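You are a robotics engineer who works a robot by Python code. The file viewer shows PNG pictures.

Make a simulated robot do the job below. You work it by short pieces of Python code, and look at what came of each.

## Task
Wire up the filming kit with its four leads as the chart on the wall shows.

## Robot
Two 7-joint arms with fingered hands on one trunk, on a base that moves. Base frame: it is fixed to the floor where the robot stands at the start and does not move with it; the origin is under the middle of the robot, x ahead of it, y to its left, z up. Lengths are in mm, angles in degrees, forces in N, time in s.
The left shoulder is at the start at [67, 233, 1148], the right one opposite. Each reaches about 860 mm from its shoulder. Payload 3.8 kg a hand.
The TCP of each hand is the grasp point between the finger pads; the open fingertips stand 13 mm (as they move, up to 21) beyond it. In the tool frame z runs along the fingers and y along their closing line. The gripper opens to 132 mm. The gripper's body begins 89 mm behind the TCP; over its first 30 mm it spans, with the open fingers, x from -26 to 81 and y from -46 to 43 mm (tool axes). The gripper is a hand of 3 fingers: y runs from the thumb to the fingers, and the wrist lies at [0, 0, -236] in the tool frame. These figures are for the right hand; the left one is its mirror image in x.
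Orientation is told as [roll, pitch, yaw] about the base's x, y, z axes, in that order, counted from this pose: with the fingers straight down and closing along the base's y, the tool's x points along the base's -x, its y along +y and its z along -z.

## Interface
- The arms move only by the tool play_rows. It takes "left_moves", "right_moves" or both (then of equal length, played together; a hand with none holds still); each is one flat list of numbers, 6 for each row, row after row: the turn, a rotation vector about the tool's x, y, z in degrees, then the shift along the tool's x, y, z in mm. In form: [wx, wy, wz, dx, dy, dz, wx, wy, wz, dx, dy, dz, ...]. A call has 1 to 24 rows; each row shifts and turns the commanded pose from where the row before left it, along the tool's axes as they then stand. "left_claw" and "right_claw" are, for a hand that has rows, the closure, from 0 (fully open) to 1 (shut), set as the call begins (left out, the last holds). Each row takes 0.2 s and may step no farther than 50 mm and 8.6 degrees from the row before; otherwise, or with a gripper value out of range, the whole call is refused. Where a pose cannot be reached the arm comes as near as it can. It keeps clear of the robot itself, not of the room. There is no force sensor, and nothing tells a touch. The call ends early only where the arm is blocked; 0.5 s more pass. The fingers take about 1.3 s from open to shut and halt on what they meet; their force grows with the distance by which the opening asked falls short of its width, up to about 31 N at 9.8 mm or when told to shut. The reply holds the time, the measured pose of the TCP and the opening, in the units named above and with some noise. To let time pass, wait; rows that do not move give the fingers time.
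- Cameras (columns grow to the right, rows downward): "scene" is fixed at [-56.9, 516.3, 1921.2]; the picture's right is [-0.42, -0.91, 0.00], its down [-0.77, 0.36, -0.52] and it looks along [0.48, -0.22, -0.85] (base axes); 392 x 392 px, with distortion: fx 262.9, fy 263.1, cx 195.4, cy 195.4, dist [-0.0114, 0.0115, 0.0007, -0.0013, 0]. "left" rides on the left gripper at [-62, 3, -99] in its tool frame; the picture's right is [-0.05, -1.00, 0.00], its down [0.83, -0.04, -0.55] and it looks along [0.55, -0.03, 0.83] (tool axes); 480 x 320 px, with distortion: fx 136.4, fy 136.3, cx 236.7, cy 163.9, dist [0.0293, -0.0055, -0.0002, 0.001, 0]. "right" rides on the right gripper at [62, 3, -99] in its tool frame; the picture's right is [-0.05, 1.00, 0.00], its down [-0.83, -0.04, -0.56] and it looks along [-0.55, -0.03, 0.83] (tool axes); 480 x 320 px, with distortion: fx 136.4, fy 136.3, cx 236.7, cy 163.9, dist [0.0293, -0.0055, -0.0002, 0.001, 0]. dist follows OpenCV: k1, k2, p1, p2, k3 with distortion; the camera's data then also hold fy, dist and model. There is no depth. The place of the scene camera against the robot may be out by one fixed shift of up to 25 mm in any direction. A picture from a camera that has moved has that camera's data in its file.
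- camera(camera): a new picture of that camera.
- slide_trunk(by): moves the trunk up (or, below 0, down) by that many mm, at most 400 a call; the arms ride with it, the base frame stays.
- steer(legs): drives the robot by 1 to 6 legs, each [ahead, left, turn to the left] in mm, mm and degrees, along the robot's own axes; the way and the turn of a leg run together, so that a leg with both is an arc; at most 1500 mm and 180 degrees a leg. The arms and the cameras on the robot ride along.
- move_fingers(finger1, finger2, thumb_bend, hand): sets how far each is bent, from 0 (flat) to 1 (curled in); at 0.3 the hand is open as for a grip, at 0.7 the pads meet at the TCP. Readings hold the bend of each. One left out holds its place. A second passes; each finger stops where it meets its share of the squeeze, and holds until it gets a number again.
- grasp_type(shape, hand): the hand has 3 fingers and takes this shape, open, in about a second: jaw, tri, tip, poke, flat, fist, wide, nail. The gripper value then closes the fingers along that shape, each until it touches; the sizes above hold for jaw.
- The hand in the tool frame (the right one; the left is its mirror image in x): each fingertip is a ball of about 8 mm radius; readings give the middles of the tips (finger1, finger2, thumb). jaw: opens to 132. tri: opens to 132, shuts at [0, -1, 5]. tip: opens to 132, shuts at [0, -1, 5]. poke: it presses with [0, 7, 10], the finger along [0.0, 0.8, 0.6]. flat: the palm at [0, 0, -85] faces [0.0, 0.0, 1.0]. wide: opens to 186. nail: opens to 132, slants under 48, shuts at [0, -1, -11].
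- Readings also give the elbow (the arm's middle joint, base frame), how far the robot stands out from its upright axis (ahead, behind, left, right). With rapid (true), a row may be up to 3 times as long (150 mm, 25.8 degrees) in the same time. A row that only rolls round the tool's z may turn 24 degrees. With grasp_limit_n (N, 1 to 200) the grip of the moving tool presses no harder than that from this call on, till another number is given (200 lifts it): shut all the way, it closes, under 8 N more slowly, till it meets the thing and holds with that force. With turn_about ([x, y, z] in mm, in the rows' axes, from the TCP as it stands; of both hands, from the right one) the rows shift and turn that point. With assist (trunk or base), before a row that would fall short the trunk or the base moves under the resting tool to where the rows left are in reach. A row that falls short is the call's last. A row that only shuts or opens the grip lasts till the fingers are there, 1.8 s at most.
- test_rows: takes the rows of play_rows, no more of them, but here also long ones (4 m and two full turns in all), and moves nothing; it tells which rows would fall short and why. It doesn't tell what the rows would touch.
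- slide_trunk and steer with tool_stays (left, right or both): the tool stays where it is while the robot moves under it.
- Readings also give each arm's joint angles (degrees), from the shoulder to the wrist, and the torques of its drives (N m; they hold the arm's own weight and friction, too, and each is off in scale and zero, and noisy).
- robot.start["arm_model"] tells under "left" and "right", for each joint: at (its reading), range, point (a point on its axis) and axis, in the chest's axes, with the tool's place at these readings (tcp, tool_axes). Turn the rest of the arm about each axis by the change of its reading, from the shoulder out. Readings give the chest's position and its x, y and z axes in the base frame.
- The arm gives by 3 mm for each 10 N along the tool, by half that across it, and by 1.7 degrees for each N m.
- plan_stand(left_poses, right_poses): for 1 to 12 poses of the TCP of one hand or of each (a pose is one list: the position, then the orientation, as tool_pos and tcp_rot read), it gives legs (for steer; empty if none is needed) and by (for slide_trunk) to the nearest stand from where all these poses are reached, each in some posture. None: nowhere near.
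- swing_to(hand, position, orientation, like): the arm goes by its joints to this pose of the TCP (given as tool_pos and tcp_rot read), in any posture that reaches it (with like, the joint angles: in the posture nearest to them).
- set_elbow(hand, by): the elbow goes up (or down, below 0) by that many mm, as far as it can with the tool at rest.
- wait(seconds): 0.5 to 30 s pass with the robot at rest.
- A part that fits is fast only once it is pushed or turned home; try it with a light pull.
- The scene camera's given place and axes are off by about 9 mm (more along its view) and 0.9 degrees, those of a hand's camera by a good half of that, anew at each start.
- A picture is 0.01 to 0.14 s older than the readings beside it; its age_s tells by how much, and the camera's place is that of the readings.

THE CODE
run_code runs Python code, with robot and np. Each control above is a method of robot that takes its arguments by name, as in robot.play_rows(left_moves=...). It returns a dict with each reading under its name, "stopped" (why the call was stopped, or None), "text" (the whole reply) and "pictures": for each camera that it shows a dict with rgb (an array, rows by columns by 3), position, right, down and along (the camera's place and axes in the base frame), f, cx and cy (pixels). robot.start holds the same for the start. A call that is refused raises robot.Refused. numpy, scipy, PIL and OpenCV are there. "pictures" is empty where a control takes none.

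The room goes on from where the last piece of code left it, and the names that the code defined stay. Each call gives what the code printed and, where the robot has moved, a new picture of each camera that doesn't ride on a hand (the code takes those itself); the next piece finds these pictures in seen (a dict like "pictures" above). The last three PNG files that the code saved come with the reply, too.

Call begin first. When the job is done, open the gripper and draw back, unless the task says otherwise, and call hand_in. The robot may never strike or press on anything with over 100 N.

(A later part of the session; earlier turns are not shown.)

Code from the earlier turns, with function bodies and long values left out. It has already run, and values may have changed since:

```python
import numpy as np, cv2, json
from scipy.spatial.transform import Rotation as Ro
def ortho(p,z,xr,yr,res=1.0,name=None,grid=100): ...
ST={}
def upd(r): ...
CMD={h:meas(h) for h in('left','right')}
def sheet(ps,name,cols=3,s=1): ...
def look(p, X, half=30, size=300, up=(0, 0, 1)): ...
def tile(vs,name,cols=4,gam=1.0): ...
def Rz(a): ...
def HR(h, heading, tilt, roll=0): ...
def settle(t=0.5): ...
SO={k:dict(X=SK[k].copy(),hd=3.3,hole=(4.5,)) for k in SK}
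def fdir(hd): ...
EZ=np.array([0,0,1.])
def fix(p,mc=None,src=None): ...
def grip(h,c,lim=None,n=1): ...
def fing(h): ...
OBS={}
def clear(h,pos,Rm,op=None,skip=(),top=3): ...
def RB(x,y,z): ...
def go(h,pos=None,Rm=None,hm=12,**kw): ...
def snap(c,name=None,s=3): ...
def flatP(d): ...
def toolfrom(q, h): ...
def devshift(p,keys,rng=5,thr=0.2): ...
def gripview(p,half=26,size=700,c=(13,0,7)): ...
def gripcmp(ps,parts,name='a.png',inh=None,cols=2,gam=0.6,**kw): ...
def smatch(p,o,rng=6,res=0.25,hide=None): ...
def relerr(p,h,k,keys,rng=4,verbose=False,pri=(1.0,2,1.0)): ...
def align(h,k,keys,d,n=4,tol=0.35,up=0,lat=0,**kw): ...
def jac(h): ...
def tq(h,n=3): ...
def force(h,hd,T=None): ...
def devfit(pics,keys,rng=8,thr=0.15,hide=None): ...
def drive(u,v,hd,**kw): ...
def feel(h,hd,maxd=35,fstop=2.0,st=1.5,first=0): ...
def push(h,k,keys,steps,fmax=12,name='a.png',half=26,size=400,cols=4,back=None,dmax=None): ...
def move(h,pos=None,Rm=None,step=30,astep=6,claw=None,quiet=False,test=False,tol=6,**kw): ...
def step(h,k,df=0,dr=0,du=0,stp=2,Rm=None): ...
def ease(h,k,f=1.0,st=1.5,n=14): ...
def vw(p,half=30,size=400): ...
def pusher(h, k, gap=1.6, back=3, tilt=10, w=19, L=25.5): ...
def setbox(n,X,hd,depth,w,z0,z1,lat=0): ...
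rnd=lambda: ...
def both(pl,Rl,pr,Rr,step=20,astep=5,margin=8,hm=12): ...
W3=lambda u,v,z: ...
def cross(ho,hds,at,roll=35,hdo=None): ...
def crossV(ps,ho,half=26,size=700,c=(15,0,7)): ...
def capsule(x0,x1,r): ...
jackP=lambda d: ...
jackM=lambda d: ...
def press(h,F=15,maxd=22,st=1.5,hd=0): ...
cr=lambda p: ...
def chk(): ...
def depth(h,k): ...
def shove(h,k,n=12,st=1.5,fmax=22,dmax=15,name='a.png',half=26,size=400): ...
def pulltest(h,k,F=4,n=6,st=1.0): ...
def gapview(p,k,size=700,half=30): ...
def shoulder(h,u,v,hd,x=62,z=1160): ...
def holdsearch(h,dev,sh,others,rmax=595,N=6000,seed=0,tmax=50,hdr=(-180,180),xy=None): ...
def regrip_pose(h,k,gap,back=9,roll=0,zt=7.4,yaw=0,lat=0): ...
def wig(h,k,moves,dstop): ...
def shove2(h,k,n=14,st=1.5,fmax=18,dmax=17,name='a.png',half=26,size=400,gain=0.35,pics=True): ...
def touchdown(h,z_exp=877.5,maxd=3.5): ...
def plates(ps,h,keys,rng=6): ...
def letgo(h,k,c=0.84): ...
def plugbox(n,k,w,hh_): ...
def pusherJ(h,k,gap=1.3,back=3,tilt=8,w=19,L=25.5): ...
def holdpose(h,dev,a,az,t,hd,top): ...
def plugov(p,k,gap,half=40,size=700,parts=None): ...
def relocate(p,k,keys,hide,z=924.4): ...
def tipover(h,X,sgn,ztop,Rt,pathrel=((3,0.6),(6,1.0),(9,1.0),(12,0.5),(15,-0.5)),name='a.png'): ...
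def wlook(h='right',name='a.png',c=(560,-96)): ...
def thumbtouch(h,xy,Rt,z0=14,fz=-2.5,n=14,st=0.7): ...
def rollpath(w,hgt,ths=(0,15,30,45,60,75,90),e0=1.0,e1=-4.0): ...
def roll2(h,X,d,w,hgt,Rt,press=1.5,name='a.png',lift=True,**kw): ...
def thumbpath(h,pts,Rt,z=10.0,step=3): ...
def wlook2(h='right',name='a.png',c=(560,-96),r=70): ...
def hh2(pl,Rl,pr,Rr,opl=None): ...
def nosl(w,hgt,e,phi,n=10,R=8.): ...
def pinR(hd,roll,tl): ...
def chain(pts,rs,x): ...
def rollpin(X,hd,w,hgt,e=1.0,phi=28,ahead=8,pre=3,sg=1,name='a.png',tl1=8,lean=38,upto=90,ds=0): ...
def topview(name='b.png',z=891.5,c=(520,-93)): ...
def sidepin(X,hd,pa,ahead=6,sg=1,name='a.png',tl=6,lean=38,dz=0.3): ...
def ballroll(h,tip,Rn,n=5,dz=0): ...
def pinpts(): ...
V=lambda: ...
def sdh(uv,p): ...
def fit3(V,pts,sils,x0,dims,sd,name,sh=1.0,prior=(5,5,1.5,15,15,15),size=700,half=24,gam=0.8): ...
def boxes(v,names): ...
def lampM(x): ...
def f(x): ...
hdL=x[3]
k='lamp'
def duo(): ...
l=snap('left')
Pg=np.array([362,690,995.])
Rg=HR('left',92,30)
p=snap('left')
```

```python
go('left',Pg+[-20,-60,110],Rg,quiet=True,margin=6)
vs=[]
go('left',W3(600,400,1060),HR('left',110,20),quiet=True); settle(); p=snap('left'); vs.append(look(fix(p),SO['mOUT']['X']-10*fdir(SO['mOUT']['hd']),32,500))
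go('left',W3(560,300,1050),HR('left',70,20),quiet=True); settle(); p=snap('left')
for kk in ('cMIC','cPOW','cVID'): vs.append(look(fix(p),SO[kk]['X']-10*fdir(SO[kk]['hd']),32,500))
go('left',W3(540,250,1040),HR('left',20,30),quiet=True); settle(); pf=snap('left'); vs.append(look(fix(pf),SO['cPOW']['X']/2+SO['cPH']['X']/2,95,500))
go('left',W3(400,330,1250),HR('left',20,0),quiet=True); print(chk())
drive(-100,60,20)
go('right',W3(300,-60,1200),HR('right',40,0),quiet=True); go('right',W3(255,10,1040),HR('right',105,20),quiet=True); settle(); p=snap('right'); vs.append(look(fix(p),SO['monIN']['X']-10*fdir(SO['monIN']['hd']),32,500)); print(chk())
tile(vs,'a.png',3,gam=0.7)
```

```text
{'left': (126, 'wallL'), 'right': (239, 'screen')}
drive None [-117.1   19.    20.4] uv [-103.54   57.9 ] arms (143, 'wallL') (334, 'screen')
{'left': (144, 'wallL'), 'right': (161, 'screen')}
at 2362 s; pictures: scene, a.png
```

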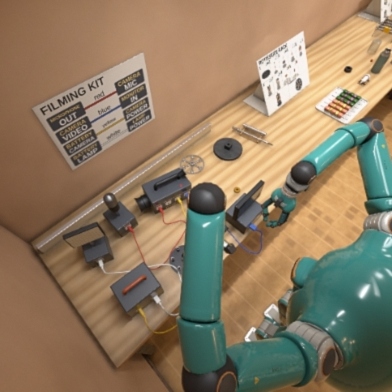

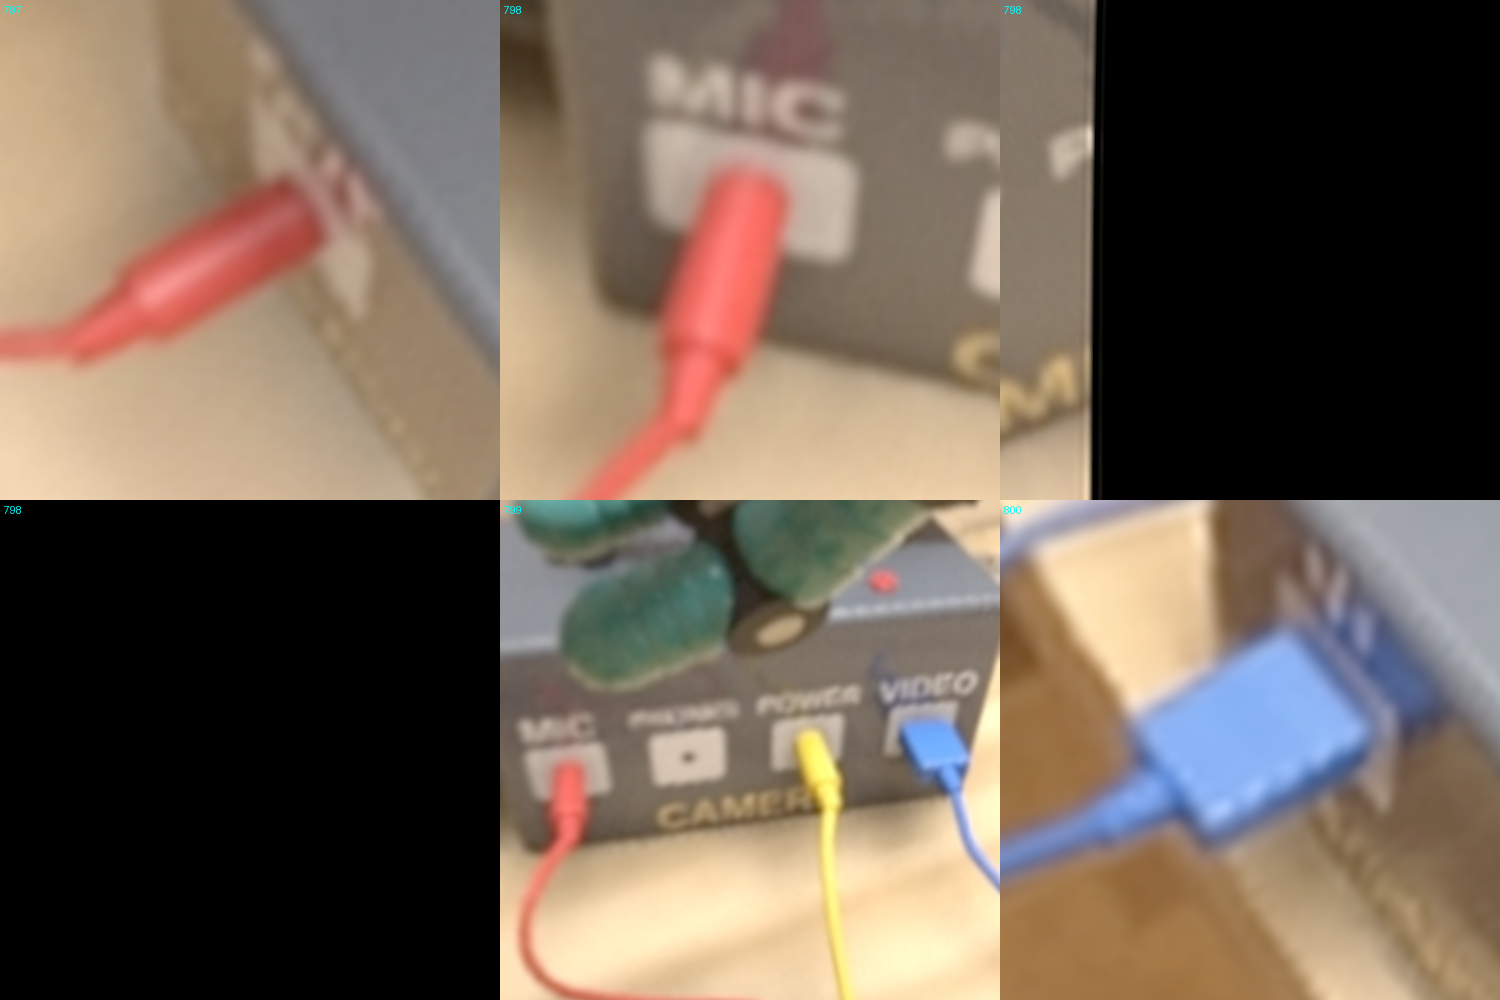

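```python
go('right',W3(255,0,1200),HR('right',60,0),quiet=True); go('right',W3(280,-110,1250),HR('right',20,0),quiet=True)
drive(-330,-60,20)
for hh_ in ('left','right'): upd(robot.grasp_type(shape='jaw',hand=hh_)); grip(hh_,0)
both(RB(390,200,1200),HR('left',20,15),RB(390,-200,1200),HR('right',20,15)); print(chk()); settle(3)
sc=snap('scene'); s0=dict(sc); s0['rgb']=robot.start['pictures']['scene']['rgb']
A=ortho(fix(s0),882,(50,850),(-300,850),res=0.9,grid=100); B=ortho(fix(sc),882,(50,850),(-300,850),res=0.9,grid=100)
tile([np.asarray(A),np.asarray(B)],'a.png',1)
fing('left'); fing('right')
```

```text
drive None [-287.5 -163.8   20.6] uv [-326.18  -55.59] arms (260, 'wallL') (473, 'screen')
{'left': (241, 'wallL'), 'right': (468, 'screen')}
left jaw open 132.1 bend [0.3, 0.3, 0.3] tips [[-12.3, 74.2, 4.8], [11.9, 73.8, 4.5], [0.3, -76.3, 4.0]]
right jaw open 131.6 bend [0.3, 0.3, 0.3] tips [[11.8, 74.3, 4.9], [-11.7, 73.9, 6.0], [-0.2, -75.9, 4.3]]
at 2375 s; pictures: scene, a.png
```

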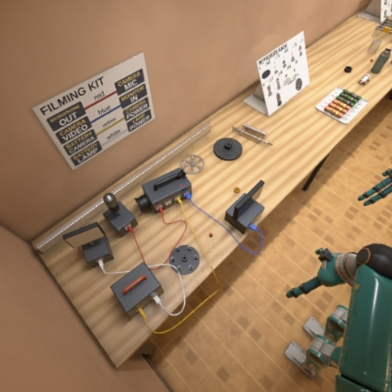

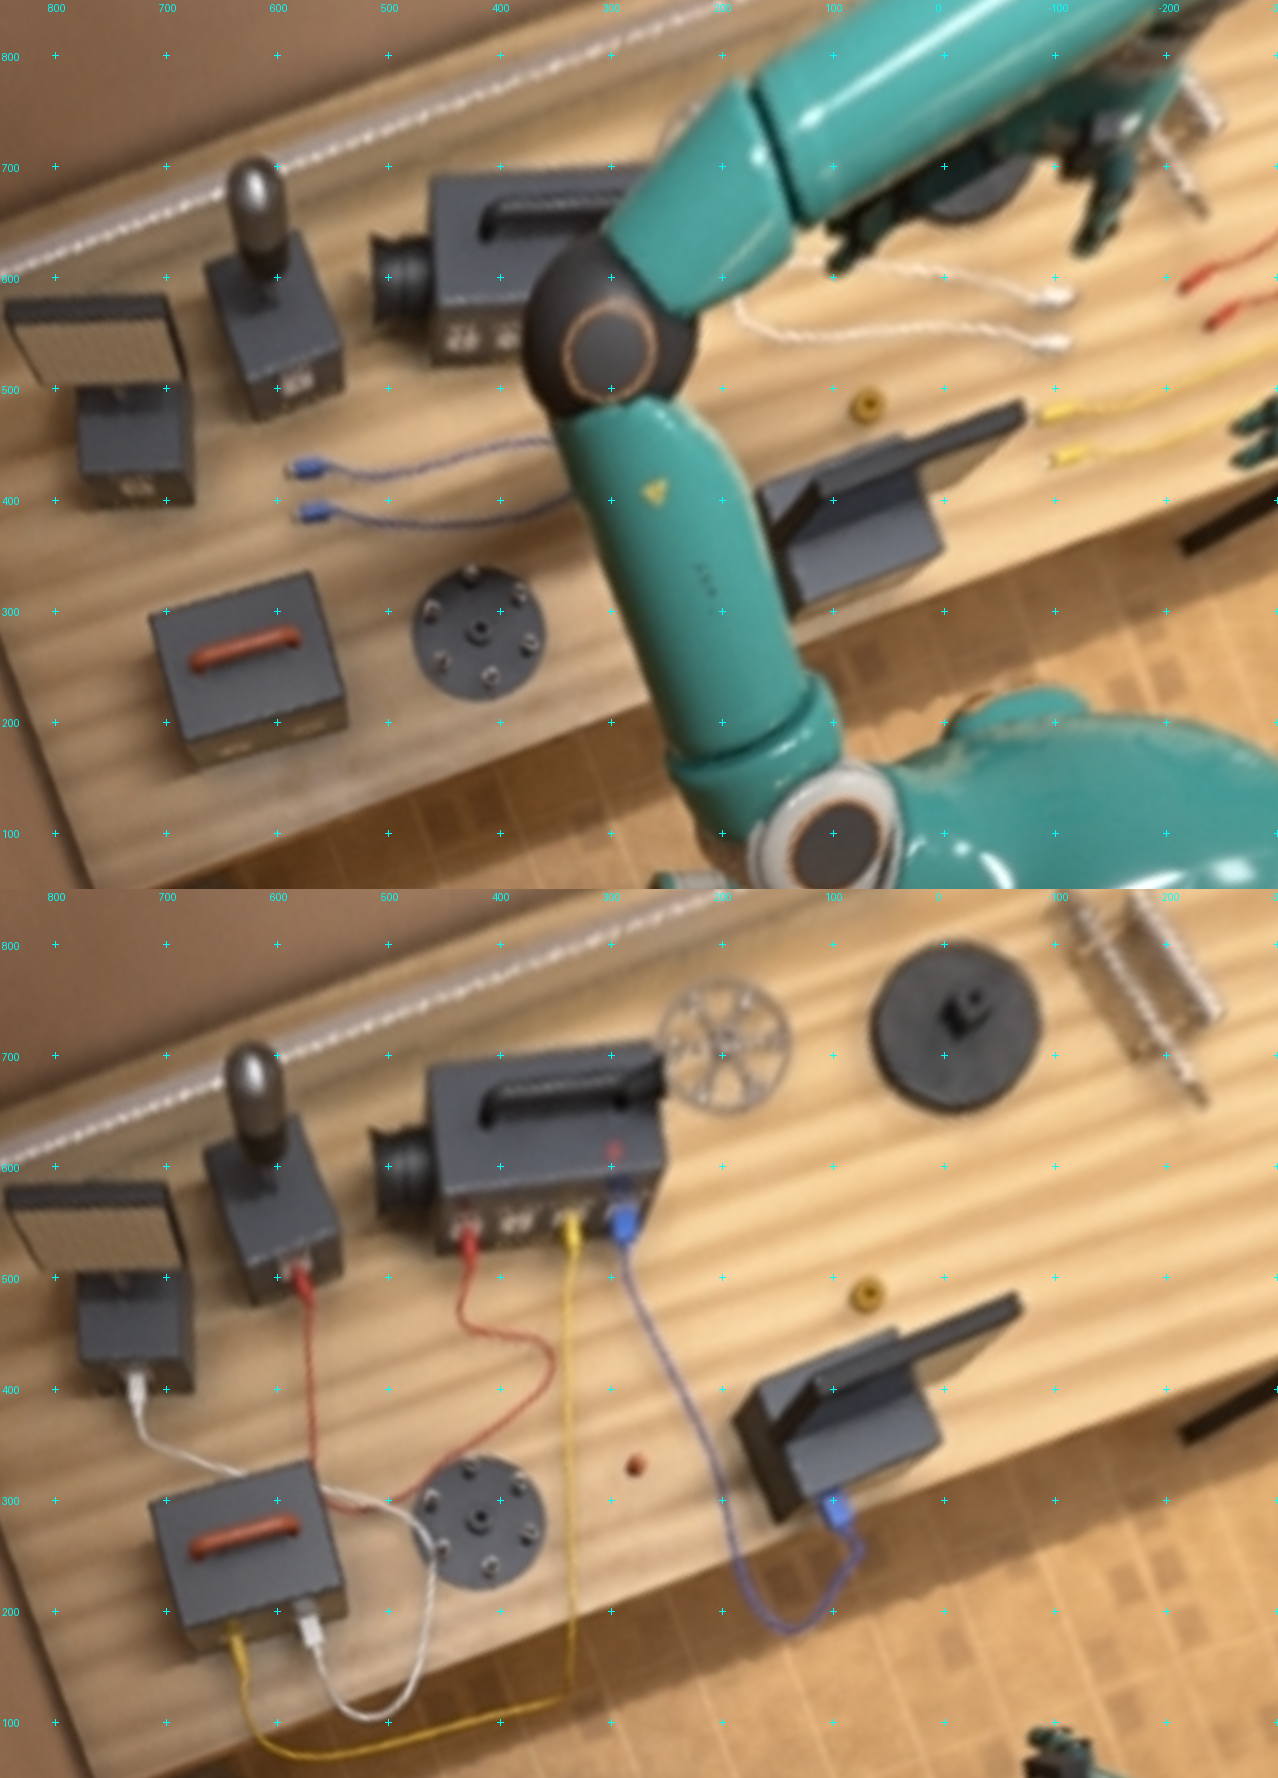

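Request:
hand_in()

```text
Handed in.
```

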